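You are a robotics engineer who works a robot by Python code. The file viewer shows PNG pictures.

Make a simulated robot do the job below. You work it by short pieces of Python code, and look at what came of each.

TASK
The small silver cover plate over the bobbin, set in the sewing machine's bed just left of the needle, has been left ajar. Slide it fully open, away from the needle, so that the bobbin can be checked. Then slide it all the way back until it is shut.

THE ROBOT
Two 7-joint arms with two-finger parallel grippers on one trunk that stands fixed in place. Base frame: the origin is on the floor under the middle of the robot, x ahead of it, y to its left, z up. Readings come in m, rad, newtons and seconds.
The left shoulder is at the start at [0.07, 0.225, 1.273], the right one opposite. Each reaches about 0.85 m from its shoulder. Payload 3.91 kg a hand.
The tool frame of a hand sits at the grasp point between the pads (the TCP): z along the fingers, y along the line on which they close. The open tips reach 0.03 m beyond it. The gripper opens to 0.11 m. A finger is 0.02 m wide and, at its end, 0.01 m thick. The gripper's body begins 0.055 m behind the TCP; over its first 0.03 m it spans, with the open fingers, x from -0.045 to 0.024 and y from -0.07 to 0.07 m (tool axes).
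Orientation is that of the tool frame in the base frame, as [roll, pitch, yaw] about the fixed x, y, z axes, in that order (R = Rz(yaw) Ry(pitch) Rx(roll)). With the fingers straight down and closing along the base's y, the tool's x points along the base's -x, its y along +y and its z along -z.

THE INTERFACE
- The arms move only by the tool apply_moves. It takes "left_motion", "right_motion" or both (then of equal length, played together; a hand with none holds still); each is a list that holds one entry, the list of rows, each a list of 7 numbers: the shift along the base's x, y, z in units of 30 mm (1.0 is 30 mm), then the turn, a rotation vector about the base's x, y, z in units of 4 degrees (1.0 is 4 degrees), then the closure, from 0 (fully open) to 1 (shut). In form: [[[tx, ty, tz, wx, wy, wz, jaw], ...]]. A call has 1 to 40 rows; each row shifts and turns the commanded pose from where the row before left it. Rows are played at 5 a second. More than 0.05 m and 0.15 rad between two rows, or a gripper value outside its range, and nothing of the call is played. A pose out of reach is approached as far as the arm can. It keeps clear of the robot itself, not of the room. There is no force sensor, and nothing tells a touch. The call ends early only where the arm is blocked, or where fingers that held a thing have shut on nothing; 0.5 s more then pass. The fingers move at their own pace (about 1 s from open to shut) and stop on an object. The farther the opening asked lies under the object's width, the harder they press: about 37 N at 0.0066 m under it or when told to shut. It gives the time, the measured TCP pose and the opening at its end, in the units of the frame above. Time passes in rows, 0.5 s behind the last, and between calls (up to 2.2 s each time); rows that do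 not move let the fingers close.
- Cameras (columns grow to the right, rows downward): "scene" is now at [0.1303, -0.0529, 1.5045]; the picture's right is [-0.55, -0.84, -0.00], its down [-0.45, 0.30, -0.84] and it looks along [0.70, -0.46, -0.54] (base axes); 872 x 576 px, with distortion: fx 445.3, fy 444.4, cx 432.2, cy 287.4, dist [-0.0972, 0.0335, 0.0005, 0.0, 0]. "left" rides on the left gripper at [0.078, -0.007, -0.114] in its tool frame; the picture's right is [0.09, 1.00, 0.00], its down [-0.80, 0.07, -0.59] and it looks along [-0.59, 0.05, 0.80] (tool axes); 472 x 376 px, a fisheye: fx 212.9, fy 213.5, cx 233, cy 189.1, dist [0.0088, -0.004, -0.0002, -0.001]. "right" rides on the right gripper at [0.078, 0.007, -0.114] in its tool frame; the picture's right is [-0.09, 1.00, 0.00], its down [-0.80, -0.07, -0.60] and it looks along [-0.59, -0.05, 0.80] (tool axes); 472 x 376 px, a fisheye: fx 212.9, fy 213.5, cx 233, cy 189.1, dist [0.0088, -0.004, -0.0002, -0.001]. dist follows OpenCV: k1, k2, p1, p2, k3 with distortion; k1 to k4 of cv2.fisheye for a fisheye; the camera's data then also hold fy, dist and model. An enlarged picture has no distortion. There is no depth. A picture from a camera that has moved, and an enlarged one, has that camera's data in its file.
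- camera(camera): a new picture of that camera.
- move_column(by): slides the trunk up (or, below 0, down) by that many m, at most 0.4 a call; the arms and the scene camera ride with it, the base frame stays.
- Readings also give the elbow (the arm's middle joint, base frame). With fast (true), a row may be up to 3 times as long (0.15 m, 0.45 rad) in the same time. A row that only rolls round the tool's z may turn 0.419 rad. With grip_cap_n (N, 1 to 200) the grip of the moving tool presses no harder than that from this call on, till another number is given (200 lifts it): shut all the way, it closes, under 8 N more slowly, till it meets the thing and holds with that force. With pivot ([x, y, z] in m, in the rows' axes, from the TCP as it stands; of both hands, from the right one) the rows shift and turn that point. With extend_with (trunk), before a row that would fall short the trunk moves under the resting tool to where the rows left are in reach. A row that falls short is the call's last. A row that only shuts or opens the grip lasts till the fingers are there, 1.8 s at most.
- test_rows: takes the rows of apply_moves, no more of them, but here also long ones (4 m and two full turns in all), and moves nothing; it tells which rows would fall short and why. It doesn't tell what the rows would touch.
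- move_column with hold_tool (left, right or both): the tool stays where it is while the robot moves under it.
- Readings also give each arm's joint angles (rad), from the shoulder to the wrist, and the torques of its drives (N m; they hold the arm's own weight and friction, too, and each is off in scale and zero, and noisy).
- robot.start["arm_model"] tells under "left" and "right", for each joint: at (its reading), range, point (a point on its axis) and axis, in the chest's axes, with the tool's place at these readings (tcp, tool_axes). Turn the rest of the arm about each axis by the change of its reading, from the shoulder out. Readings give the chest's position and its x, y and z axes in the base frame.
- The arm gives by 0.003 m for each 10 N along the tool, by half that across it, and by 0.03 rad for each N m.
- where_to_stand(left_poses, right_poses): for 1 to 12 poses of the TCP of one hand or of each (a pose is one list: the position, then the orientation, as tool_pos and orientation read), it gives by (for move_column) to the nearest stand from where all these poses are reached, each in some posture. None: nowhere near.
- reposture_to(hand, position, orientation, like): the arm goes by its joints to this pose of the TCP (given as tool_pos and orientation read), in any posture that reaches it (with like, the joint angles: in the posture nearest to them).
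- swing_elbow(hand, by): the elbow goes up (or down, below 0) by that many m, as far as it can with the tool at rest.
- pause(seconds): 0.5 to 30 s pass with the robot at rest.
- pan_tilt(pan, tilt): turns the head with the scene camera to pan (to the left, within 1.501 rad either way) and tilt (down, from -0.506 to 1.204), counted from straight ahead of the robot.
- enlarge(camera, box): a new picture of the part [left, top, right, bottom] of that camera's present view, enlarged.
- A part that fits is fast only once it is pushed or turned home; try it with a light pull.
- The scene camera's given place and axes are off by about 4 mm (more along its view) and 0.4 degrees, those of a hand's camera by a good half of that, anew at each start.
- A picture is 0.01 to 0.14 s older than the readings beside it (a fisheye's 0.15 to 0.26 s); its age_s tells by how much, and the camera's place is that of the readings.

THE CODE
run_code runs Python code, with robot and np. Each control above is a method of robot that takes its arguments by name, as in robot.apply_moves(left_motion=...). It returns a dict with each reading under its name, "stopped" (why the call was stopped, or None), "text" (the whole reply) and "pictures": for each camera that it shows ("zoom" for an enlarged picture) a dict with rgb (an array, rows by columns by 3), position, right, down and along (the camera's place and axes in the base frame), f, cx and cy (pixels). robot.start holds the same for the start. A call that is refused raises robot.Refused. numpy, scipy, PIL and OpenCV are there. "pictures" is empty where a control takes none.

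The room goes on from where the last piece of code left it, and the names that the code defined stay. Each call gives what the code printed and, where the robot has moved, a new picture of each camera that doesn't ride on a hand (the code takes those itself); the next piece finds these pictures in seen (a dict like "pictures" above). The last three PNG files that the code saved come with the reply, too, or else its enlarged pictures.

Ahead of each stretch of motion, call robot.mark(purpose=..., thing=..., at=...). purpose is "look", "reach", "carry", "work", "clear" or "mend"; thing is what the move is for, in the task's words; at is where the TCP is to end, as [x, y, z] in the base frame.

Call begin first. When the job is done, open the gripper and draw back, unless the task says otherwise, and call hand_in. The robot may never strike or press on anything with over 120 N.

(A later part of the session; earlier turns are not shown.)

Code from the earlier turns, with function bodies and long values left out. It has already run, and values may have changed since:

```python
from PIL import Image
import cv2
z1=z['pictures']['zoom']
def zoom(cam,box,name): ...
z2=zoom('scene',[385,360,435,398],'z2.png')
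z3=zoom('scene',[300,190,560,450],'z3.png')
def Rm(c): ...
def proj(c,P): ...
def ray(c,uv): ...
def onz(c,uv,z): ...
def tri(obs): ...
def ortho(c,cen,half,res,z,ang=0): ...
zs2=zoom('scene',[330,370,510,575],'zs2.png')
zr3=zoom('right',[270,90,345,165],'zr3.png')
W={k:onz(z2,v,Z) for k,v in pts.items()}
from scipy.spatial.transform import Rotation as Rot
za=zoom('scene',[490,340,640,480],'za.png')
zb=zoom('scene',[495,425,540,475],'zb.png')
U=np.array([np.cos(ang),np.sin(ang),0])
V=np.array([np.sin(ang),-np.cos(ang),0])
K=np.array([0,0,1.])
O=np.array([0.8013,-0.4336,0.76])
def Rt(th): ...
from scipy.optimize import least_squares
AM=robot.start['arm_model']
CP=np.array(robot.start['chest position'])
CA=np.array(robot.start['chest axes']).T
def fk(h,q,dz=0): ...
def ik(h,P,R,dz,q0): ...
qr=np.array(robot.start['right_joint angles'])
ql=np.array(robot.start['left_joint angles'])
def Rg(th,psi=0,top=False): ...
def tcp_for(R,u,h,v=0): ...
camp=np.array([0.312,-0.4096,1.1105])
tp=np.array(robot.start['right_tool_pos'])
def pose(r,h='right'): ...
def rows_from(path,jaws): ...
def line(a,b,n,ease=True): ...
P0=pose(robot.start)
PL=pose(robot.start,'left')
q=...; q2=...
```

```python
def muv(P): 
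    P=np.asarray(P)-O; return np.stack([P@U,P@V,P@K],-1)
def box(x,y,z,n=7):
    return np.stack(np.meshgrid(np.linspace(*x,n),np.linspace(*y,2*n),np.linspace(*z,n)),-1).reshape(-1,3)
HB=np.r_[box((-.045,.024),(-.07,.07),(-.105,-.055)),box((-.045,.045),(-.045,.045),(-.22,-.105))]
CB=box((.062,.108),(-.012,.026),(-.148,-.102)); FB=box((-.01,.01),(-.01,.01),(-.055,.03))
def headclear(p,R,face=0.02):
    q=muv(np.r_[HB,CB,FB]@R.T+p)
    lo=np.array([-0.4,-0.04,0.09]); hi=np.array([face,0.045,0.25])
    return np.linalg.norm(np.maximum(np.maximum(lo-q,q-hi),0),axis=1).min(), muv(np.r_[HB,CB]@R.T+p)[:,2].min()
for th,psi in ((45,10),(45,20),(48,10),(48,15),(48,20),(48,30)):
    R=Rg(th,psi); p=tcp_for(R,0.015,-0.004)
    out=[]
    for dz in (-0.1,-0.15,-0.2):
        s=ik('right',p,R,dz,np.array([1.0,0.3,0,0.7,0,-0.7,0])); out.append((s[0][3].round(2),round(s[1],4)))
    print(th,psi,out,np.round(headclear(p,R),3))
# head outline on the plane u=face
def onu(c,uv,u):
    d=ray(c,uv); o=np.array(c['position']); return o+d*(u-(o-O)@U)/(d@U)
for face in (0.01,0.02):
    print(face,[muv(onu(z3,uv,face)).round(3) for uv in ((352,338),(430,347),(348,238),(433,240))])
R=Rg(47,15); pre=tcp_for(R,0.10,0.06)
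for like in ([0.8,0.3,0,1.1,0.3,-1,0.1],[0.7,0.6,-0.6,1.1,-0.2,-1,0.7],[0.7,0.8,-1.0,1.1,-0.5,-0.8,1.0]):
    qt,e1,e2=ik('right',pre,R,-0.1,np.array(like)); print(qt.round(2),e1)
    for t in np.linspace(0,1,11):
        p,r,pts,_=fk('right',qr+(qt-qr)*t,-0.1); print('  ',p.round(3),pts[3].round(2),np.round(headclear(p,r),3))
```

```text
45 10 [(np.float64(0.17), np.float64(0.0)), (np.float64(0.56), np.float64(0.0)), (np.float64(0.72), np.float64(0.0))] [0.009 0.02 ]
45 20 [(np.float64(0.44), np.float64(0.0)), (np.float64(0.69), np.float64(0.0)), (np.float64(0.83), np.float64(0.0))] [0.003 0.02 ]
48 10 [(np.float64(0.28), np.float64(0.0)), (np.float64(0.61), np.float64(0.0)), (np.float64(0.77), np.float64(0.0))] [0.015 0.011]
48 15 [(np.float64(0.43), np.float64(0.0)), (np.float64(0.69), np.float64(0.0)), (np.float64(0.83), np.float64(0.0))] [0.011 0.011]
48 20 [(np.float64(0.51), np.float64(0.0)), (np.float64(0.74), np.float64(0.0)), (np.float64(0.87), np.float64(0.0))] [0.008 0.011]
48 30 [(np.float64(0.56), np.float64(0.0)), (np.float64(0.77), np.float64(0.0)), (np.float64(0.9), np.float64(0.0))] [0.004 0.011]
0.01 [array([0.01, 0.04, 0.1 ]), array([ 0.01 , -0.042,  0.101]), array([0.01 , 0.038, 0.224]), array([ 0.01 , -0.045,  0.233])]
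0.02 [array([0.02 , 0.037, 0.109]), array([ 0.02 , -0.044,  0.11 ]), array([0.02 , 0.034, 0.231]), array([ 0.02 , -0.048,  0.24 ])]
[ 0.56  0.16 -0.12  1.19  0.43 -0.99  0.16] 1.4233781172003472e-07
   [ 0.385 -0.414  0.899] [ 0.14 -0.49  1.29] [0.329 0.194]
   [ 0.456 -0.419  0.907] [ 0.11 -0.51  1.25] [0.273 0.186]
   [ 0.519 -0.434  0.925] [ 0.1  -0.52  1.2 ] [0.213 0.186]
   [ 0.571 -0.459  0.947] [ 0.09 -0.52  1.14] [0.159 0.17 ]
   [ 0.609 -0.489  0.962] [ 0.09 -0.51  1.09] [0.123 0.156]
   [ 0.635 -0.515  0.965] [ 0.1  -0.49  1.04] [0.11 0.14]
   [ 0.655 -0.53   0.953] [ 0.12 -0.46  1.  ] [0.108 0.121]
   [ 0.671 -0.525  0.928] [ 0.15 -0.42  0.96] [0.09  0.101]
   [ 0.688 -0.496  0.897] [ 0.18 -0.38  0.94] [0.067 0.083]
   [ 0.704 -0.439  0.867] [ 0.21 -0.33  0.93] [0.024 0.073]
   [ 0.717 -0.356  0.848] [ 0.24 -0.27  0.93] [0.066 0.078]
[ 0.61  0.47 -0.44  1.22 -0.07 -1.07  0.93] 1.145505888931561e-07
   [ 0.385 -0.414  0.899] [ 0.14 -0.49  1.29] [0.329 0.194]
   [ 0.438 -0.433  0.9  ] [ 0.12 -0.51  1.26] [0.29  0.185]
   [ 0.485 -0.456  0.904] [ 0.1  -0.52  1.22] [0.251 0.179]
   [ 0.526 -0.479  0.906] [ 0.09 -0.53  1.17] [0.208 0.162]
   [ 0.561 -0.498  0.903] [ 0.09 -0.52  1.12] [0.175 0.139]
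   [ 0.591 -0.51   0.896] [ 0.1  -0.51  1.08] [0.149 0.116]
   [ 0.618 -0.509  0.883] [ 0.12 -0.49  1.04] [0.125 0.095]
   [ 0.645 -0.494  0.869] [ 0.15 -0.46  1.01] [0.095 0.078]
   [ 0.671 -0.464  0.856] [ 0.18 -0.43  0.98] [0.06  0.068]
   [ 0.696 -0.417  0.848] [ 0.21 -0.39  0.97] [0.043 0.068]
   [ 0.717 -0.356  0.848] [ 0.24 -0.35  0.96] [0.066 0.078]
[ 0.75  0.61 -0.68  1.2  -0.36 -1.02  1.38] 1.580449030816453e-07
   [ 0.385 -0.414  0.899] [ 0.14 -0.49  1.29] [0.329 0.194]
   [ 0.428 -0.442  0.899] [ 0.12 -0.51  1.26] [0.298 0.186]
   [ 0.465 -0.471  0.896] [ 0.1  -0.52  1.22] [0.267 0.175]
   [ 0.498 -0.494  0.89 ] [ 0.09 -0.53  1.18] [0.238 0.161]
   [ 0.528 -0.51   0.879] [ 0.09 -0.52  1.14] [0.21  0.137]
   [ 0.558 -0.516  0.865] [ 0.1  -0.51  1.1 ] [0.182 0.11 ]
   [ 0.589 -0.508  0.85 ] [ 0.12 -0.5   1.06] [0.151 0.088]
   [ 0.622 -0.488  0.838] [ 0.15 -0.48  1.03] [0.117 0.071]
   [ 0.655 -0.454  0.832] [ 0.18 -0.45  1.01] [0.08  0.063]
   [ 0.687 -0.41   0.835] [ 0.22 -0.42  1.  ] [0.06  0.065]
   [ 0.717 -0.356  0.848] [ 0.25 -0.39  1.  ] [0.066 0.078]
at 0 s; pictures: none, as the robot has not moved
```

```python
for th,psi in ((50,10),(50,20),(53,0),(53,10),(53,15),(53,20),(55,15)):
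    R=Rg(th,psi,True); p=tcp_for(R,0.012,-0.004)
    s=ik('right',p,R,-0.1,np.array([0.9,-0.1,0.5,0.7,0.5,-0.4,2.6]))
    print(th,psi,s[0].round(2),round(s[1],4),np.round(headclear(p,R),3))
R=Rg(53,15,True); pre=tcp_for(R,0.09,0.055)
for like in ([0.7,-0.1,0.5,1.1,0.5,-0.4,2.6],[0.7,0.0,0.3,1.1,0.5,-0.6,2.8],[0.8,-0.25,0.8,1.1,0.6,-0.3,2.3]):
    qt,e1,e2=ik('right',pre,R,-0.1,np.array(like)); print(qt.round(2),e1)
    for t in np.linspace(0,1,11):
        p,r,pts,_=fk('right',qr+(qt-qr)*t,-0.1); print('  ',p.round(3),pts[3].round(2),np.round(headclear(p,r),3))
cr=robot.camera(camera='right')['pictures']['right']
print('table corner',muv(onz(cr,(339,44),0.758)),'left fingers',muv(PL[0]+[0,-0.06,-0.03]),muv(PL[0]+[0,0.06,-0.03]))
```

```text
50 10 [ 1.1   0.1   0.41  0.12  0.46 -0.23  2.98] 0.0008 [0.012 0.024]
50 20 [ 0.94  0.03  0.6   0.47  0.33 -0.37  2.67] 0.0 [0.007 0.024]
53 0 [1.17 0.07 2.15 0.12 0.   0.5  1.38] 0.0029 [0.026 0.019]
53 10 [ 1.06  0.06  0.55  0.21  0.47 -0.15  2.84] 0.0 [0.021 0.019]
53 15 [ 0.95  0.01  0.59  0.43  0.39 -0.26  2.73] 0.0 [0.019 0.019]
53 20 [ 0.9   0.01  0.61  0.53  0.29 -0.34  2.68] 0.0 [0.015 0.019]
55 15 [ 0.92  0.    0.59  0.47  0.37 -0.23  2.73] 0.0 [0.024 0.016]
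[ 0.66 -0.26  0.46  1.16  0.58 -0.56  2.56] 1.2013772776621367e-07
   [ 0.385 -0.414  0.899] [ 0.14 -0.49  1.29] [0.329 0.194]
   [ 0.474 -0.398  0.926] [ 0.11 -0.52  1.24] [0.264 0.192]
   [ 0.55  -0.406  0.978] [ 0.09 -0.53  1.18] [0.187 0.21 ]
   [ 0.604 -0.438  1.037] [ 0.09 -0.52  1.11] [0.126 0.235]
   [ 0.634 -0.488  1.083] [ 0.1  -0.5   1.05] [0.117 0.257]
   [ 0.646 -0.544  1.099] [ 0.12 -0.46  0.99] [0.146 0.261]
   [ 0.65  -0.588  1.079] [ 0.15 -0.41  0.95] [0.162 0.228]
   [ 0.658 -0.601  1.027] [ 0.18 -0.36  0.93] [0.135 0.181]
   [ 0.675 -0.571  0.957] [ 0.22 -0.29  0.92] [0.09 0.13]
   [ 0.7   -0.49   0.889] [ 0.24 -0.23  0.93] [0.055 0.091]
   [ 0.722 -0.362  0.841] [ 0.26 -0.16  0.95] [0.059 0.078]
[ 0.59 -0.13  0.25  1.16  0.58 -0.66  2.79] 1.0544814035145431e-07
   [ 0.385 -0.414  0.899] [ 0.14 -0.49  1.29] [0.329 0.194]
   [ 0.468 -0.404  0.918] [ 0.11 -0.52  1.24] [0.269 0.186]
   [ 0.54  -0.413  0.956] [ 0.09 -0.53  1.18] [0.196 0.192]
   [ 0.595 -0.441  1.   ] [ 0.09 -0.52  1.12] [0.132 0.205]
   [ 0.63  -0.482  1.034] [ 0.09 -0.5   1.06] [0.103 0.217]
   [ 0.65  -0.526  1.046] [ 0.11 -0.47  1.01] [0.109 0.22 ]
   [ 0.661 -0.559  1.031] [ 0.13 -0.43  0.96] [0.124 0.192]
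   [ 0.672 -0.567  0.991] [ 0.17 -0.38  0.93] [0.117 0.152]
   [ 0.687 -0.539  0.936] [ 0.2  -0.32  0.92] [0.081 0.113]
   [ 0.705 -0.47   0.881] [ 0.23 -0.26  0.92] [0.036 0.085]
   [ 0.722 -0.362  0.841] [ 0.25 -0.19  0.94] [0.059 0.078]
[ 0.77 -0.38  0.72  1.16  0.55 -0.45  2.32] 1.568814394068704e-07
   [ 0.385 -0.414  0.899] [ 0.14 -0.49  1.29] [0.329 0.194]
   [ 0.482 -0.392  0.938] [ 0.11 -0.52  1.24] [0.259 0.202]
   [ 0.56  -0.399  1.009] [ 0.09 -0.53  1.17] [0.177 0.235]
   [ 0.61  -0.437  1.088] [ 0.09 -0.52  1.1 ] [0.136 0.278]
   [ 0.629 -0.5    1.147] [ 0.1  -0.49  1.04] [0.166 0.311]
   [ 0.628 -0.572  1.167] [ 0.13 -0.45  0.98] [0.208 0.308]
   [ 0.623 -0.628  1.138] [ 0.16 -0.4   0.95] [0.204 0.266]
   [ 0.629 -0.648  1.069] [ 0.2  -0.34  0.93] [0.177 0.212]
   [ 0.653 -0.612  0.979] [ 0.24 -0.27  0.93] [0.122 0.148]
   [ 0.689 -0.515  0.895] [ 0.26 -0.2   0.95] [0.063 0.096]
   [ 0.722 -0.362  0.841] [ 0.28 -0.13  0.98] [0.059 0.078]
table corner [ 0.50293076 -0.21390982 -0.002     ] left fingers [ 0.49349792 -0.00956576  0.1287    ] [0.57775629 0.07587737 0.1287    ]
at 0 s; pictures: none, as the robot has not moved
```

```python
im=np.ascontiguousarray(za['rgb']).copy()
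import itertools
def drawbox(im,c,T,o,xs,ys,zs,col):
    C=np.array(list(itertools.product(xs,ys,zs))); uv=proj(c,C@T.T+o)
    for i in range(8):
        for b in (1,2,4):
            if not i&b: cv2.line(im,tuple(int(x) for x in uv[i]),tuple(int(x) for x in uv[i|b]),col,1)
    return C@T.T+o
Cw=drawbox(im,za,Rm(cr),np.array(cr['position']),(-.014,.014),(-.014,.014),(-.026,-0.002),(255,0,0))
drawbox(im,za,P0[1],P0[0],(-.045,.024),(-.07,.07),(-.085,-.055),(0,255,0))
Image.fromarray(im).save('fit.png')
Ct=(Cw-P0[0])@P0[1]; print(Ct.round(3))
CB=Ct
for th,psi in ((45,15),(47,15),(48,15),(48,20),(50,15)):
    R=Rg(th,psi); print(th,psi,np.round(headclear(tcp_for(R,0.015,0),R),3))
```

```text
[[ 0.104 -0.007 -0.126]
 [ 0.09  -0.008 -0.106]
 [ 0.082 -0.009 -0.142]
 [ 0.068 -0.01  -0.123]
 [ 0.102  0.021 -0.126]
 [ 0.088  0.019 -0.106]
 [ 0.079  0.019 -0.142]
 [ 0.065  0.017 -0.123]]
45 15 [0.006 0.04 ]
47 15 [0.009 0.034]
48 15 [0.011 0.032]
48 20 [0.008 0.032]
50 15 [0.015 0.026]
at 0 s; pictures: fit.png
```

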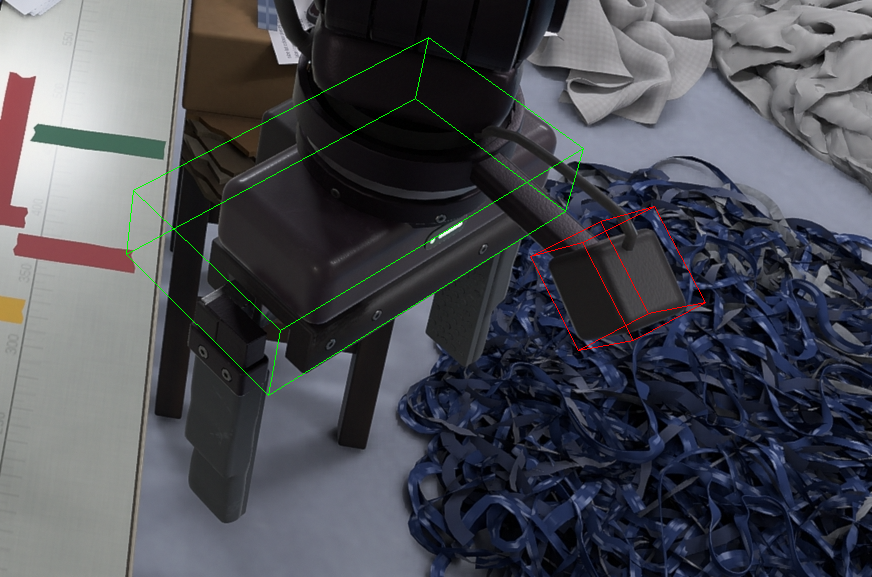

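```python
RW=Rg(50,15); EW=[float(x) for x in Rot.from_matrix(RW).as_euler('xyz')]
pre=tcp_for(RW,0.095,0.06)
robot.mark(purpose='reach',thing='bobbin cover plate',at=[float(x) for x in tcp_for(RW,0.034,0)])
r=robot.move_column(by=-0.10); print(r['text'])
qn=np.array(r['right_joint angles'])
qt,e1,e2=ik('right',pre,RW,-0.1,np.array([0.7,0.8,-1.0,1.1,-0.5,-0.8,1.0])); print(qt.round(2),e1)
FB=box((-.012,.012),(-.07,.07),(-.055,.03))
for t in np.linspace(0,1,11):
    p,rr,pts,_=fk('right',qn+(qt-qn)*t,-0.1); print('  ',p.round(3),pts[3].round(2),np.round(headclear(p,rr),3),muv(FB@rr.T+p)[:,2].min().round(3))
z4=zoom('scene',[350,290,480,390],'z4.png')
```

```text
t: 1.8
left_tool_pos: [0.4433, -0.0342, 0.8204]
left_orientation: [3.14, 0.0, -3.141]
left_finger_gap: 0.11
left_joint angles: [0.279, -0.14, -0.642, 1.653, 0.152, -1.962, 0.515]
left_joint torques: [8.11, -9.28, 1.2, 10.09, -0.09, 0.04, 0.02]
left_elbow: [0.1676, 0.1714, 0.8956]
right_tool_pos: [0.388, -0.4157, 0.8976]
right_orientation: [3.14, -0.002, -3.14]
right_finger_gap: 0.1099
right_joint angles: [-0.374, 2.042, 0.04, 1.997, -1.056, 0.25, 2.162]
right_joint torques: [9.25, 10.65, 6.56, -2.28, 0.03, 0.05, 0.0]
right_elbow: [0.1366, -0.4917, 1.2955]
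trunk travel left (down, up): [-0.668, 0.272]
chest position: [0.0038, -0.0016, 1.1726]
chest axes: [[1.0, 0.0, -0.0029], [0.0, 1.0, 0.002], [0.0029, -0.002, 1.0]]
head pan, tilt: [-0.581, 0.569]
[ 0.75  0.64 -0.75  1.21 -0.27 -0.99  1.37] 1.2425136022051891e-07
   [ 0.386 -0.414  0.9  ] [ 0.14 -0.49  1.29] [0.328 0.195] 0.11
   [ 0.428 -0.442  0.898] [ 0.12 -0.51  1.26] [0.298 0.185] 0.105
   [ 0.465 -0.47   0.895] [ 0.1  -0.52  1.22] [0.267 0.174] 0.099
   [ 0.498 -0.493  0.887] [ 0.09 -0.53  1.18] [0.224 0.158] 0.091
   [ 0.529 -0.508  0.876] [ 0.09 -0.52  1.14] [0.186 0.14 ] 0.08
   [ 0.559 -0.514  0.862] [ 0.1  -0.52  1.1 ] [0.15  0.121] 0.066
   [ 0.591 -0.506  0.848] [ 0.12 -0.5   1.07] [0.115 0.098] 0.052
   [ 0.623 -0.486  0.836] [ 0.15 -0.48  1.04] [0.082 0.081] 0.041
   [ 0.657 -0.454  0.83 ] [ 0.18 -0.46  1.02] [0.064 0.072] 0.036
   [ 0.689 -0.411  0.833] [ 0.22 -0.43  1.  ] [0.056 0.074] 0.042
   [ 0.719 -0.359  0.847] [ 0.25 -0.39  1.  ] [0.05  0.086] 0.058
at 2 s; pictures: scene, z4.png
```

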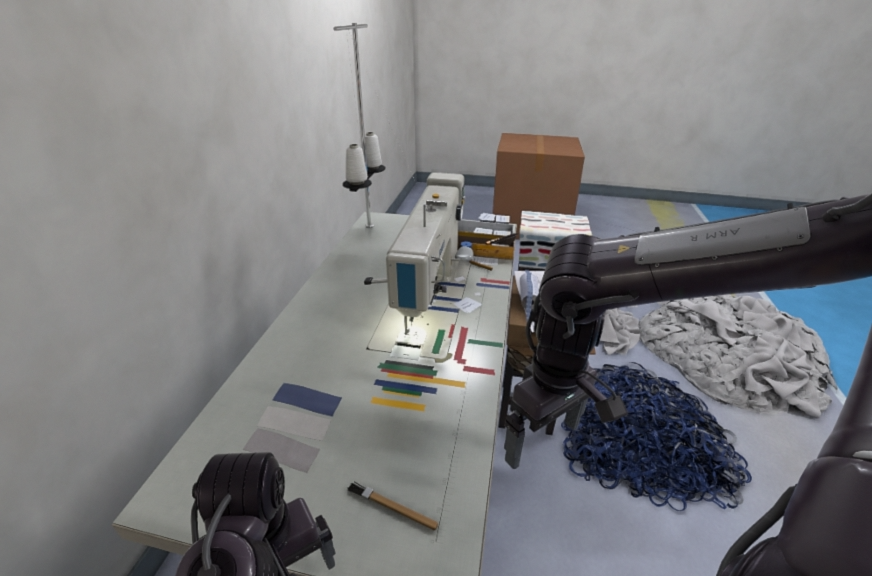

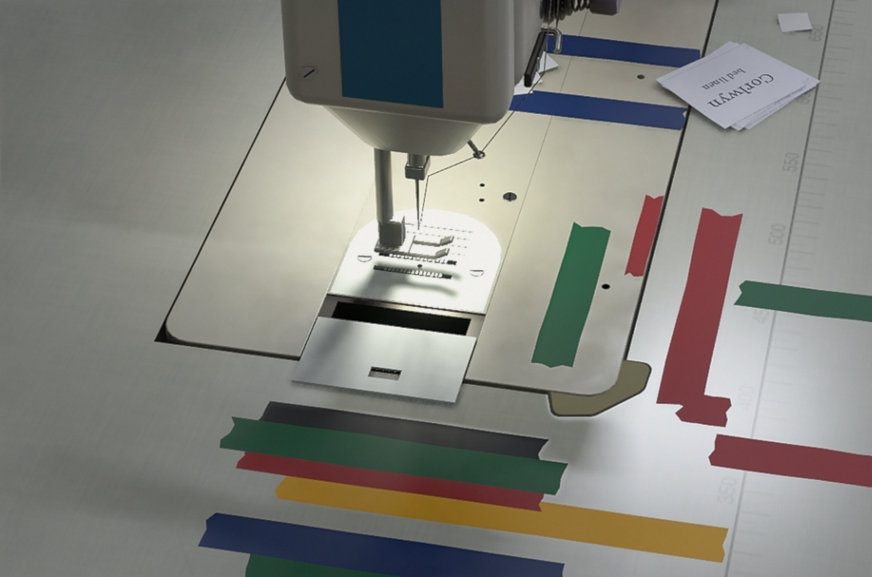

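```python
for n,a,b in (('hole',(602,300),(606,286)),('plate nearL',(307,397),(292,379)),('blue BL',(355,136),(342,97)),('blue BR',(449,147),(443,107)),('screw',(324,112),(309,71))):
    P,e=tri([(z1,a),(z4,b)]); print(n,muv(P).round(4),e[0])
pre=tcp_for(RW,0.10,0.07)
qt,e1,e2=ik('right',pre,RW,-0.1,np.array([0.7,0.7,-0.85,1.1,-0.4,-0.85,0.95])); print(qt.round(2))
r=robot.reposture_to(hand='right',position=[float(x) for x in pre],orientation=EW,like=[float(x) for x in qt]); print(r['text'],pre)
c1=robot.camera(camera='right')['pictures']['right']; Image.fromarray(c1['rgb']).resize((944,752),Image.BICUBIC).save('c1.png')
def boxaround(c,pts,m=6):
    uv=proj(c,np.array(pts)); lo=uv.min(0)-m; hi=uv.max(0)+m
    return [int(max(lo[0],0)),int(max(lo[1],0)),int(min(hi[0],c['rgb'].shape[1])),int(min(hi[1],c['rgb'].shape[0]))]
h1=zoom('right',boxaround(c1,list(W.values())),'h1.png')
```

```text
hole [-0.0216 -0.0754  0.0035] 2.7064182409089434e-05
plate nearL [0.0596 0.0291 0.0077] 5.319732678988323e-06
blue BL [0.0146 0.0175 0.1067] 0.0001458214663404181
blue BR [ 0.0151 -0.0203  0.1078] 8.095299457749951e-06
screw [0.0134 0.0299 0.1157] 0.00013185938033263966
[ 0.69  0.61 -0.64  1.26 -0.22 -1.04  1.24]
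t: 5.9
left_tool_pos: [0.4426, -0.0343, 0.8202]
left_orientation: [3.14, -0.001, -3.141]
left_finger_gap: 0.11
left_joint angles: [0.279, -0.14, -0.646, 1.653, 0.152, -1.96, 0.517]
left_joint torques: [8.1, -10.3, 1.39, 10.37, -0.11, -0.08, 0.05]
left_elbow: [0.1676, 0.1714, 0.8956]
right_tool_pos: [0.7163, -0.3557, 0.8576]
right_orientation: [3.135, 0.872, 2.619]
right_finger_gap: 0.1099
right_joint angles: [0.665, 0.597, -0.607, 1.286, -0.185, -1.051, 1.199]
right_joint torques: [17.73, 5.34, 6.35, 6.52, 0.99, 0.3, -0.01]
right_elbow: [0.2402, -0.3863, 0.9859]
trunk travel left (down, up): [-0.668, 0.272]
chest position: [0.0047, -0.0026, 1.1741]
chest axes: [[1.0, 0.0, -0.004], [0.0, 1.0, 0.0016], [0.004, -0.0016, 1.0]]
head pan, tilt: [-0.581, 0.569] [ 0.71570425 -0.35520825  0.85694407]
at 6 s; pictures: scene, c1.png, h1.png
```

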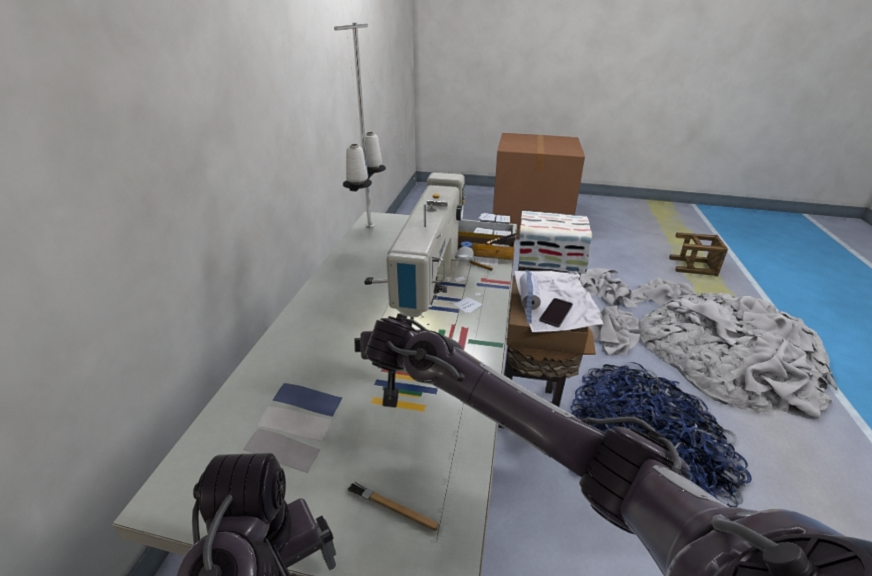

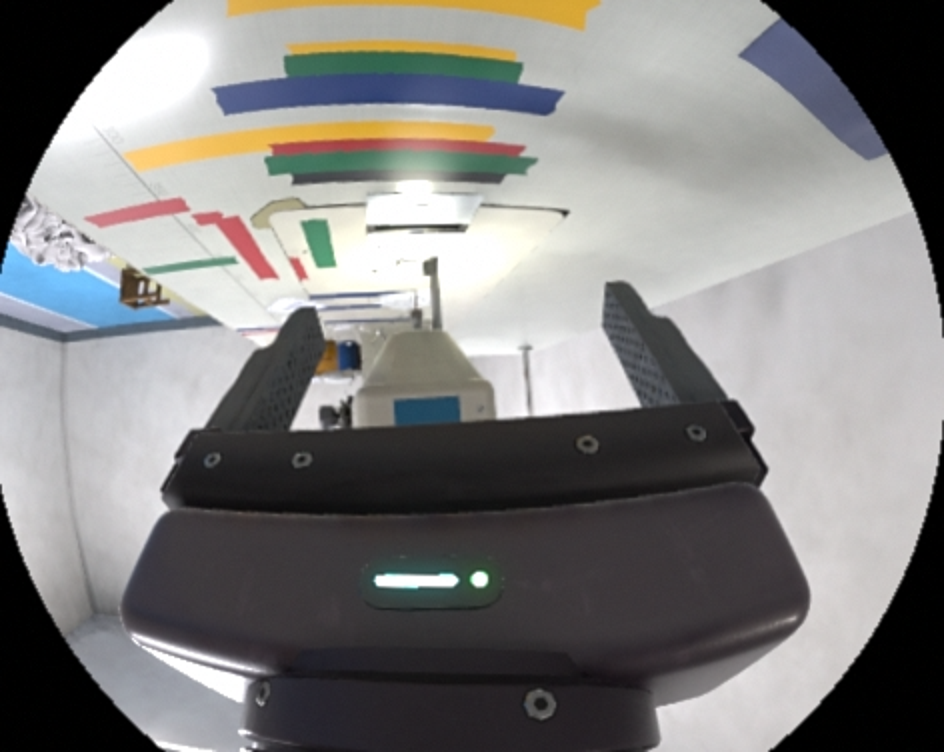

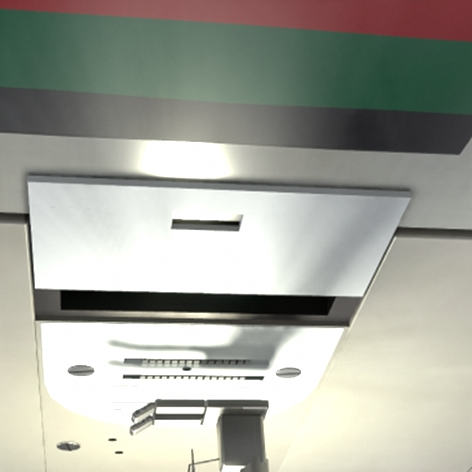

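```python
hp={'pl_nearR':(27,181),'pl_nearL':(411,197),'pl_farR':(35,289),'pl_farL':(363,297),'np_R':(36,320.5),'np_L':(349,326.5)}
for z in (0.756,0.758,0.76,0.762,0.764):
    Q={k:onz(h1,v,z) for k,v in hp.items()}
    print(z,'w near',np.linalg.norm(Q['pl_nearR']-Q['pl_nearL']).round(4),'far',np.linalg.norm(Q['pl_farR']-Q['pl_farL']).round(4),{k:muv(v)[:2].round(4).tolist() for k,v in Q.items()})
for k in hp: 
    P,e=tri([(h1,hp[k]),(z2,pts[k])]); print(k,muv(P).round(4),round(e[0],4))
print('blue',muv(tri([(c1,(229.5,198)),(z1,(355,136))])[0]),muv(tri([(c1,(197,199.5)),(z1,(449,147))])[0]))
cen=O+U*0.08
oa=ortho(zs2,cen,0.12,0.0004,0.758,np.radians(-44.6))
h1w=zoom('right',[60,0,320,130],'h1w.png')
ob=ortho(h1w,cen,0.12,0.0004,0.758,np.radians(-44.6))
Image.fromarray(np.hstack([oa,ob])).save('o2.png')
pc,Rc=pose(r)
ft=zoom('right',[290,130,330,170],'ft.png')
for x in (-0.01,0.01):
    for y in (0.055,0.065): print(x,y,proj(ft,pc+Rc@np.array([x,y,0.03])).round())
print('mm/px',1000*((pc+Rc@np.array([.01,.055,0.03])-ft['position'])@ft['along'])/ft['f'])
```

```text
0.756 w near 0.0656 far 0.0658 {'pl_nearR': [0.0411, -0.0355], 'pl_nearL': [0.0408, 0.0301], 'pl_farR': [0.0016, -0.0356], 'pl_farL': [0.0013, 0.0302], 'np_R': [-0.0128, -0.0359], 'np_L': [-0.0132, 0.0302]}
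0.758 w near 0.0644 far 0.0646 {'pl_nearR': [0.0448, -0.0354], 'pl_nearL': [0.0445, 0.029], 'pl_farR': [0.0059, -0.0356], 'pl_farL': [0.0056, 0.0291], 'np_R': [-0.0083, -0.0359], 'np_L': [-0.0086, 0.0291]}
0.76 w near 0.0633 far 0.0635 {'pl_nearR': [0.0484, -0.0354], 'pl_nearL': [0.0481, 0.0279], 'pl_farR': [0.0102, -0.0355], 'pl_farL': [0.0099, 0.028], 'np_R': [-0.0037, -0.0358], 'np_L': [-0.004, 0.028]}
0.762 w near 0.0622 far 0.0623 {'pl_nearR': [0.052, -0.0354], 'pl_nearL': [0.0517, 0.0268], 'pl_farR': [0.0145, -0.0355], 'pl_farL': [0.0142, 0.0269], 'np_R': [0.0009, -0.0358], 'np_L': [0.0005, 0.0269]}
0.764 w near 0.061 far 0.0612 {'pl_nearR': [0.0556, -0.0353], 'pl_nearL': [0.0554, 0.0257], 'pl_farR': [0.0189, -0.0354], 'pl_farL': [0.0185, 0.0258], 'np_R': [0.0054, -0.0357], 'np_L': [0.0051, 0.0258]}
Traceback (most recent call last):
  File "code15", line 7, in <module>
    P,e=tri([(h1,hp[k]),(z2,pts[k])]); print(k,muv(P).round(4),round(e[0],4))
                            ~~~^^^
IndexError: only integers, slices (`:`), ellipsis (`...`), numpy.newaxis (`None`) and integer or boolean arrays are valid indices
at 6 s; pictures: none, as the robot has not moved
```

```python
sp={'pl_farL':(239,270),'pl_farR':(623,325),'pl_nearR':(572,498),'pl_nearL':(176,440),'np_L':(261,208),'np_R':(645,261)}
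for k in hp: 
    P,e=tri([(h1,hp[k]),(z2,sp[k])]); print(k,muv(P).round(4),round(e[0],4))
print('blue',muv(tri([(c1,(229.5,198)),(z1,(355,136))])[0]),muv(tri([(c1,(197,199.5)),(z1,(449,147))])[0]))
cen=O+U*0.08
oa=ortho(zs2,cen,0.12,0.0004,0.758,np.radians(-44.6))
h1w=zoom('right',[60,0,320,130],'h1w.png')
ob=ortho(h1w,cen,0.12,0.0004,0.758,np.radians(-44.6))
Image.fromarray(np.hstack([oa,ob])).save('o2.png')
pc,Rc=pose(r)
ft=zoom('right',[290,130,330,170],'ft.png')
for x in (-0.01,0.01):
    for y in (0.055,0.065): print(x,y,proj(ft,pc+Rc@np.array([x,y,0.03])).round())
print('mm/px',1000*((pc+Rc@np.array([.01,.055,0.03])-ft['position'])@ft['along'])/ft['f'])
```

```text
pl_nearR [ 0.059  -0.0342  0.0065] 0.0012
pl_nearL [0.0554 0.0281 0.0039] 0.0023
pl_farR [ 0.0208 -0.0341  0.0056] 0.0015
pl_farL [0.0181 0.0282 0.0038] 0.0023
np_R [ 0.0053 -0.0343  0.0047] 0.0015
np_L [0.0034 0.0285 0.0034] 0.0023
blue [0.0129183  0.0153098  0.10535006] [ 0.01227294 -0.02171481  0.10489269]
-0.01 0.055 [144. 392.]
-0.01 0.065 [252. 384.]
0.01 0.055 [169. 193.]
0.01 0.065 [287. 183.]
mm/px 0.08684108969201229
at 6 s; pictures: h1w.png, o2.png, ft.png
```

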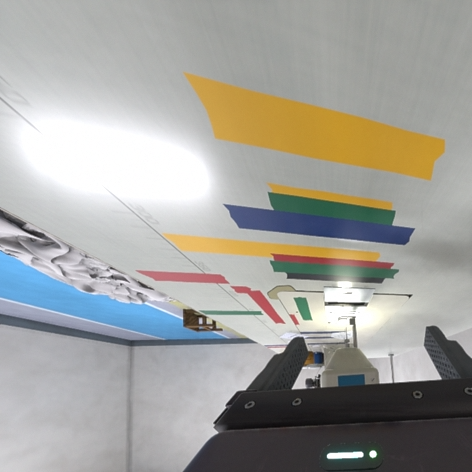

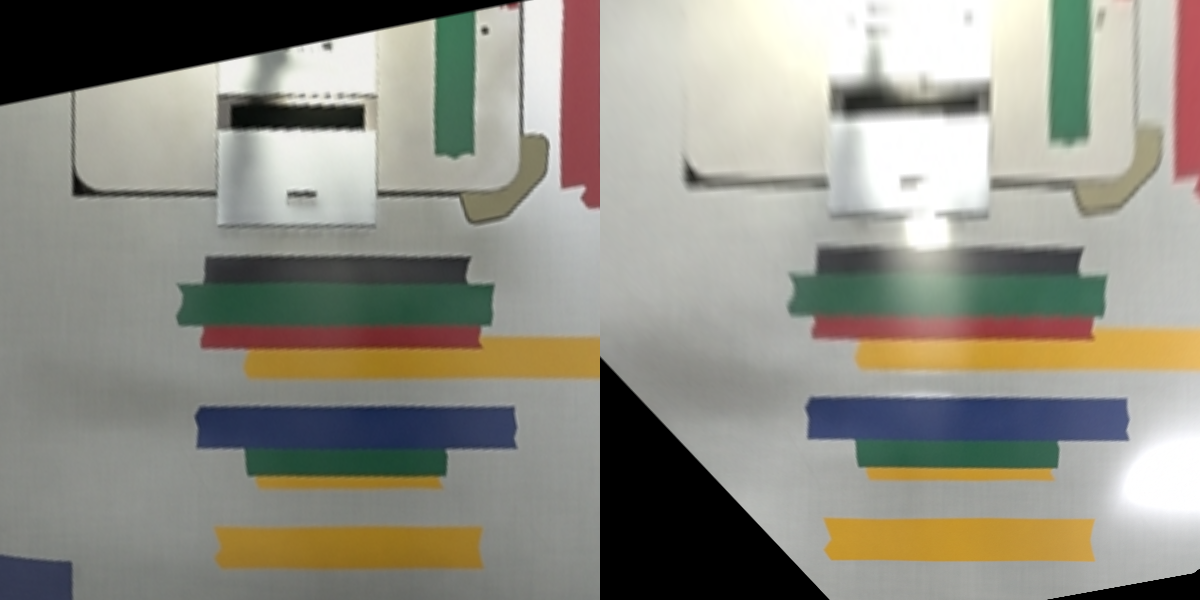

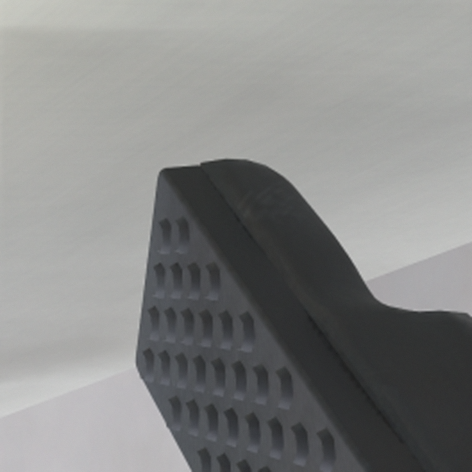

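```python
VC=-0.013
cmd=(pre.copy(),RW)
hov=tcp_for(RW,0.028,0.009,VC)
path=line(cmd,(hov,RW),8)
chk=path+line((hov,RW),(tcp_for(RW,0.028,-0.002,VC),RW),2)[1:]+[(tcp_for(RW,u,-0.002,VC),RW) for u in (0.045,0.06,0.04,0.02,0.01,0.003)]
t=robot.test_rows(right_motion=[rows_from(chk,[1]*40)]); print(t['text'])
if 'would fall short' not in t['text']:
    robot.mark(purpose='reach',thing='bobbin cover plate',at=[float(x) for x in hov])
    r=robot.apply_moves(right_motion=[rows_from(path,[0.3,0.6,0.9,1,1,1,1,1])]); print(r['text'])
    cmd=(hov,RW)
def report(r):
    p,R=pose(r); tip=p+R@np.array([0.01,0,0.03]); ct=cmd[0]+cmd[1]@np.array([0.01,0,0.03])
    print('stopped',r['stopped'],'tip',muv(tip).round(4),'cmd',muv(ct).round(4),'rot err',Rot.from_matrix(R@cmd[1].T).as_rotvec().round(4))
    print('q',r['right_joint angles'],'tau',r['right_joint torques'],'chest',r['chest position'],'left',r['left_tool_pos'])
    return tip
def look(name,us=(-0.01,0.06)):
    c=robot.camera(camera='right')['pictures']['right']
    z=robot.enlarge(camera='right',box=boxaround(c,[O+U*u+V*v for u in us for v in (-0.037,0.03)],4))['pictures']['zoom']
    Image.fromarray(z['rgb']).resize((944,944),Image.BICUBIC).save(name)
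    return c,z
tip=report(r); r_h=r
c2,h2=look('h2.png')
print(proj(h2,tip)*2)
```

```text
every row is in reach
t: 7.9
left_tool_pos: [0.4427, -0.0342, 0.8201]
left_orientation: [3.14, -0.001, -3.141]
left_finger_gap: 0.11
left_joint angles: [0.278, -0.138, -0.646, 1.655, 0.152, -1.96, 0.517]
left_joint torques: [7.69, -10.61, 0.85, 10.64, -0.07, -0.11, 0.06]
left_elbow: [0.1662, 0.1748, 0.8963]
right_tool_pos: [0.759, -0.4147, 0.7965]
right_orientation: [3.135, 0.873, 2.621]
right_finger_gap: 0.0004
right_joint angles: [0.81, 0.496, -0.672, 0.805, -0.113, -0.733, 1.103]
right_joint torques: [19.33, 5.12, 4.33, 6.53, 1.27, 0.42, 0.02]
right_elbow: [0.2779, -0.356, 0.9993]
right joints allow a turn about the tool's z of: [5.236, -5.76]
trunk travel left (down, up): [-0.668, 0.272]
chest position: [0.0051, -0.0026, 1.1741]
chest axes: [[1.0, 0.0, -0.0043], [0.0, 1.0, 0.0016], [0.0043, -0.0016, 1.0]]
head pan, tilt: [-0.581, 0.569]
stopped None tip [ 0.0274 -0.0118  0.0096] cmd [ 0.028 -0.013  0.009] rot err [ 0.0035 -0.0024  0.0011]
q [0.81, 0.496, -0.672, 0.805, -0.113, -0.733, 1.103] tau [19.33, 5.12, 4.33, 6.53, 1.27, 0.42, 0.02] chest [0.0051, -0.0026, 1.1741] left [0.4427, -0.0342, 0.8201]
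[332.02861428 607.00278555]
at 8 s; pictures: scene, h2.png
```

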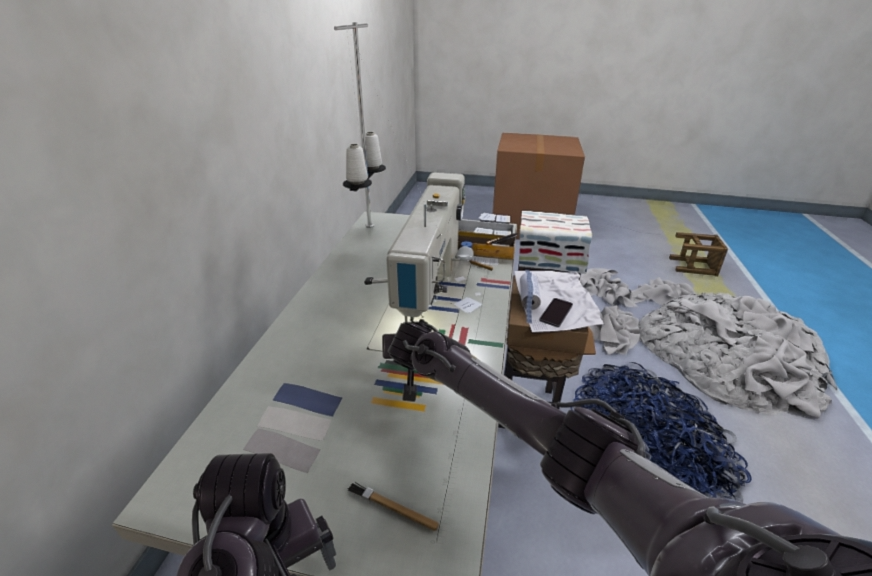

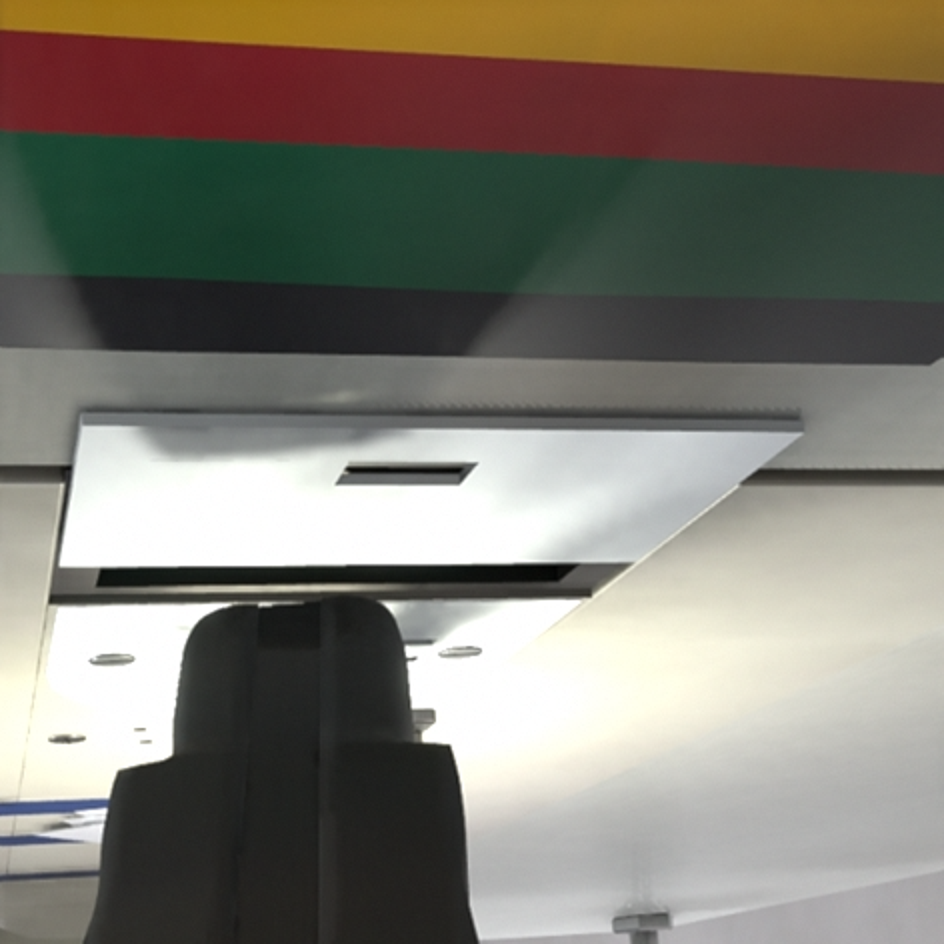

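```python
hp2={'pl_nearR':(79,425),'pl_nearL':(803,431),'pl_farR':(59,567),'pl_farL':(634,562),'np_R':(52,604),'np_L':(585,599)}
def fitplate(c,a,b,w=0.0631):
    from scipy.optimize import brentq
    a=np.array(a)/2-.25;b=np.array(b)/2-.25
    z=brentq(lambda z: np.linalg.norm(onz(c,a,z)-onz(c,b,z))-w,0.74,0.78)
    return z,muv(onz(c,a,z)).round(4),muv(onz(c,b,z)).round(4)
for a,b in (('pl_nearR','pl_nearL'),('pl_farR','pl_farL'),('np_R','np_L')): print(a,fitplate(h2,hp2[a],hp2[b]))
for k in hp2:
    P,e=tri([(h1,hp[k]),(h2,np.array(hp2[k])/2-.25)]); print(k,muv(P).round(4),round(e[0],4))
print('tip seen',muv(onu(h2,(290/2,604/2),0.0274)).round(4))
```

```text
pl_nearR (0.760371720809157, array([ 0.0489, -0.0365,  0.0004]), array([0.049 , 0.0266, 0.0004]))
pl_farR (0.7602366193556159, array([ 0.0105, -0.0364,  0.0002]), array([0.0105, 0.0267, 0.0002]))
np_R (0.7602180997737997, array([-0.0033, -0.0366,  0.0002]), array([-0.0042,  0.0265,  0.0002]))
pl_nearR [ 0.0458 -0.0358 -0.0011] 0.0005
pl_nearL [ 0.0461  0.0284 -0.0009] 0.0002
pl_farR [ 0.0087 -0.0359 -0.0005] 0.0004
pl_farL [ 0.007   0.0285 -0.0011] 0.0003
np_R [-0.005  -0.0362 -0.0004] 0.0003
np_L [-0.0082  0.0286 -0.0013] 0.0006
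tip seen [ 0.0274 -0.0159  0.0092]
at 8 s; pictures: none, as the robot has not moved
```

```python
def go(u,h,n,purpose,v=None,jaw=1):
    global cmd,r
    tgt=(tcp_for(RW,u,h,VC if v is None else v),RW)
    robot.mark(purpose=purpose,thing='bobbin cover plate',at=[float(x) for x in tgt[0]])
    r=robot.apply_moves(right_motion=[rows_from(line(cmd,tgt,n),[jaw]*n)]); cmd=tgt
    return report(r)
def force(r,r0):
    q=np.array(r['right_joint angles']); p,R,pp,ax=fk('right',q,-0.1); tip=p+R@np.array([0.01,0,0.03])
    J=np.cross(ax,tip-pp); d=np.array(r['right_joint torques'])-np.array(r0['right_joint torques'])
    w=np.array([.3,.3,.4,.4,1,1,1]); F=np.linalg.lstsq(J*w[:,None],d*w,rcond=None)[0]
    return np.array([F@U,F@V,F@K]).round(1)
tip=go(0.026,-0.003,4,'reach'); print('F',force(r,r_h))
c3,h3=look('h3.png')
```

```text
stopped None tip [ 0.0238 -0.0117  0.0011] cmd [ 0.026 -0.013 -0.003] rot err [ 0.0004 -0.0052  0.0005]
q [0.824, 0.473, -0.684, 0.744, -0.093, -0.696, 1.091] tau [15.02, 4.19, 2.67, 3.74, 0.25, -0.08, -0.02] chest [0.0044, -0.0016, 1.1732] left [0.4422, -0.0339, 0.8203]
F [-1.7  0.6 -7.8]
at 9 s; pictures: scene, h3.png
```

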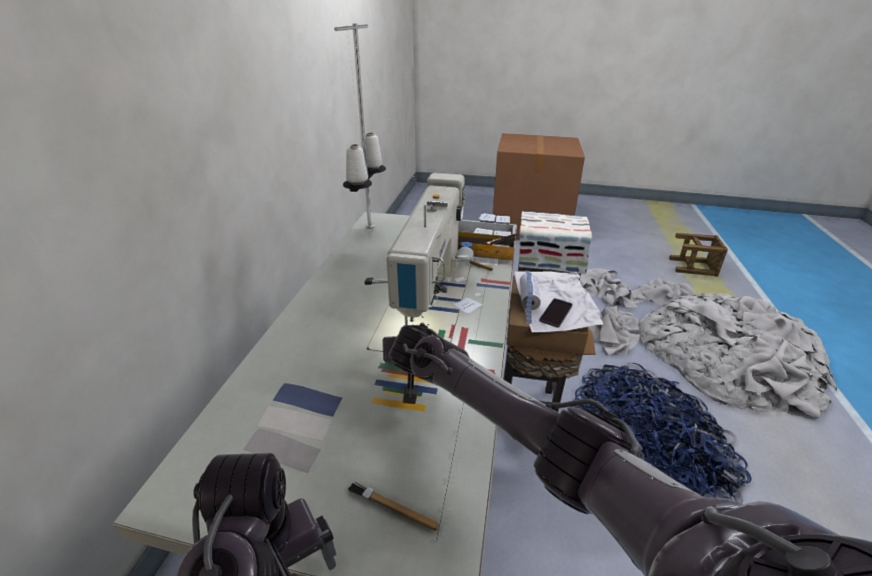

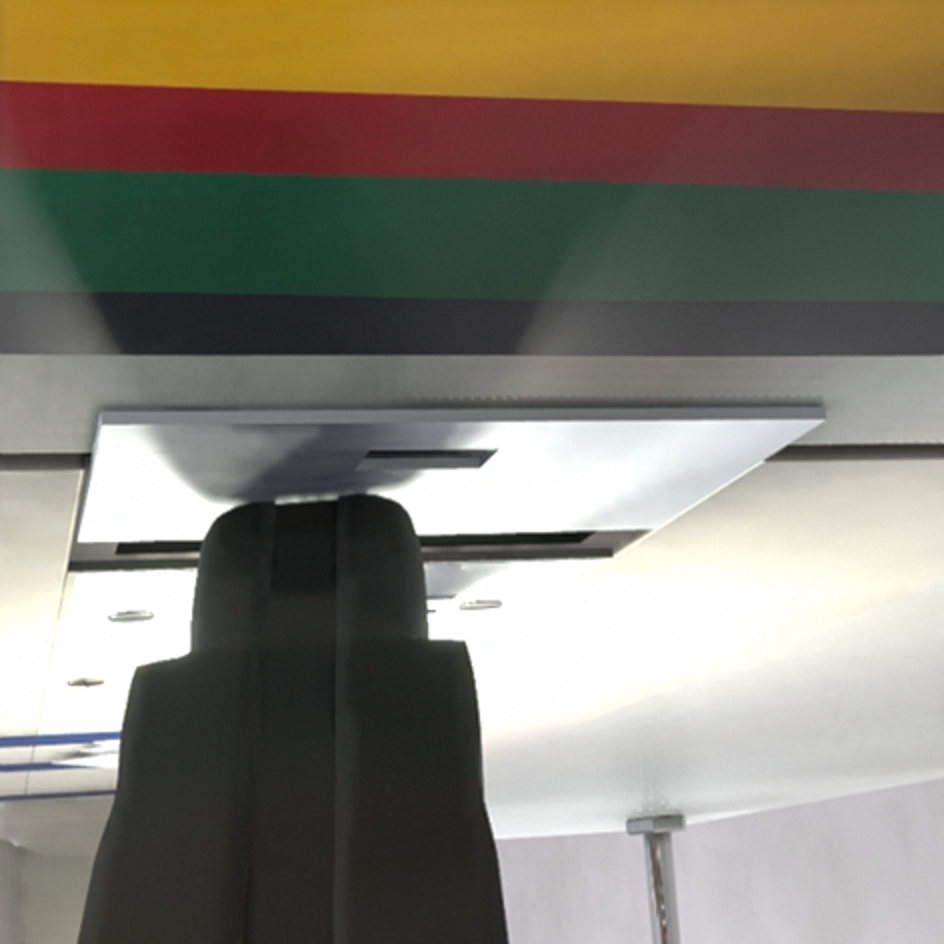

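```python
print(fitplate(h3,(101,422),(825,419)))
tip=go(0.054,-0.0035,8,'work'); print('F',force(r,r_h))
c4,h4=look('h4.png',(0.0,0.075))
```

```text
(0.7596763348397002, array([ 0.0488, -0.0343, -0.0003]), array([ 0.0488,  0.0288, -0.0003]))
stopped None tip [ 0.0516 -0.0127  0.0011] cmd [ 0.054  -0.013  -0.0035] rot err [-0.0015 -0.0111  0.0001]
q [0.731, 0.52, -0.679, 0.927, -0.068, -0.782, 1.117] tau [11.64, 3.87, 2.67, 4.14, -0.47, -0.36, 0.05] chest [0.0048, -0.002, 1.1731] left [0.4425, -0.0343, 0.8203]
F [ 2.9 -1.2 -8.3]
at 11 s; pictures: scene, h4.png
```

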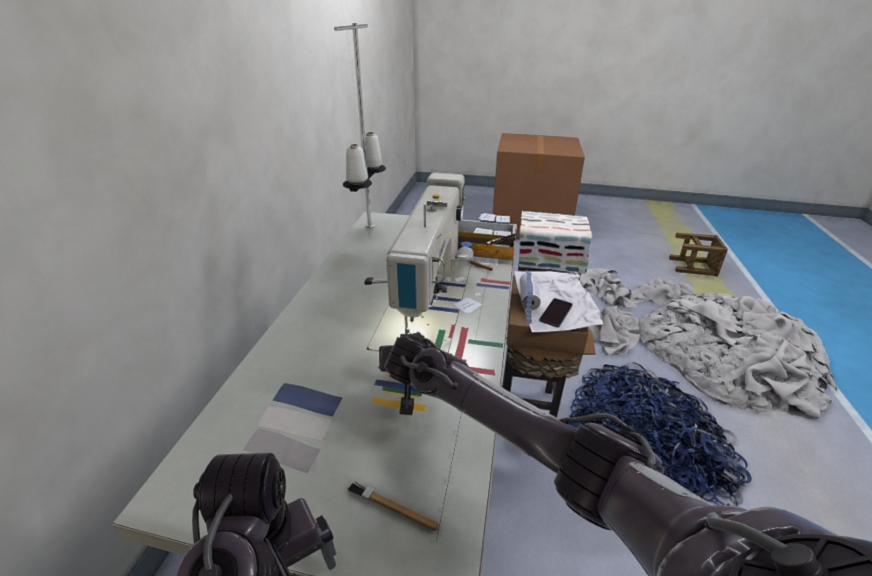

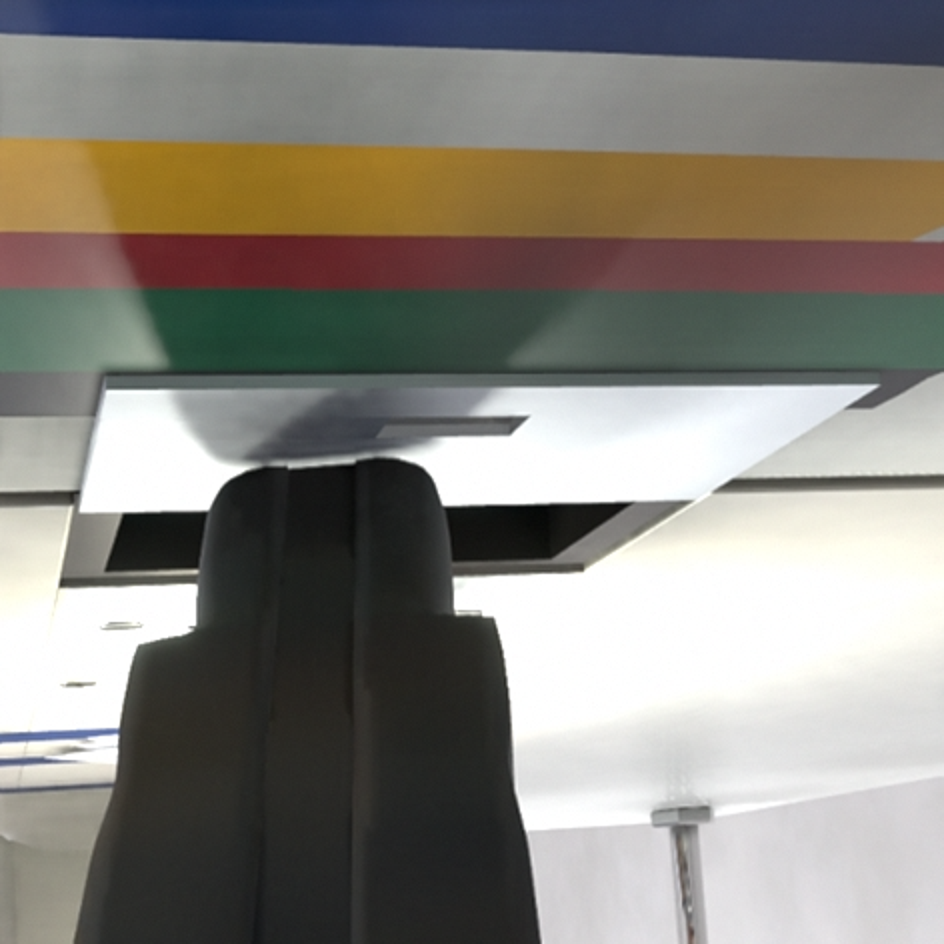

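```python
print('near',fitplate(h4,(104,389),(880,385)))
print('far',fitplate(h4,(79,512),(694,499)))
print('np',fitplate(h4,(60,588),(583,572)))
print('before far',fitplate(h3,(78,543),(652,529)),'np',fitplate(h3,(70,573),(608,557)))
```

```text
near (0.7603922147159976, array([ 0.074 , -0.0349,  0.0004]), array([0.0735, 0.0282, 0.0004]))
far (0.759992224049665, array([ 0.0347, -0.0348, -0.    ]), array([ 0.0345,  0.0283, -0.    ]))
np (0.7605826272317179, array([ 0.0011, -0.0354,  0.0006]), array([0.0011, 0.0277, 0.0006]))
before far (0.7594267938178154, array([ 0.009 , -0.0342, -0.0006]), array([ 0.0101,  0.0289, -0.0006])) np (0.7595179321590512, array([-0.0042, -0.0345, -0.0005]), array([-0.0025,  0.0286, -0.0005]))
at 11 s; pictures: none, as the robot has not moved
```

```python
tip=go(0.060,-0.0045,4,'work'); print('F',force(r,r_h))
c5,h5=look('h5.png',(0.0,0.075))
```

```text
stopped None tip [ 0.058  -0.0138  0.001 ] cmd [ 0.06   -0.013  -0.0045] rot err [-0.0048 -0.0092 -0.0055]
q [0.714, 0.529, -0.681, 0.963, -0.059, -0.803, 1.121] tau [11.4, 2.69, 2.32, 4.65, -0.71, -0.1, 0.05] chest [0.0045, -0.0021, 1.1731] left [0.4423, -0.0342, 0.8203]
F [ 3.4  0.1 -8.9]
at 12 s; pictures: scene, h5.png
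```

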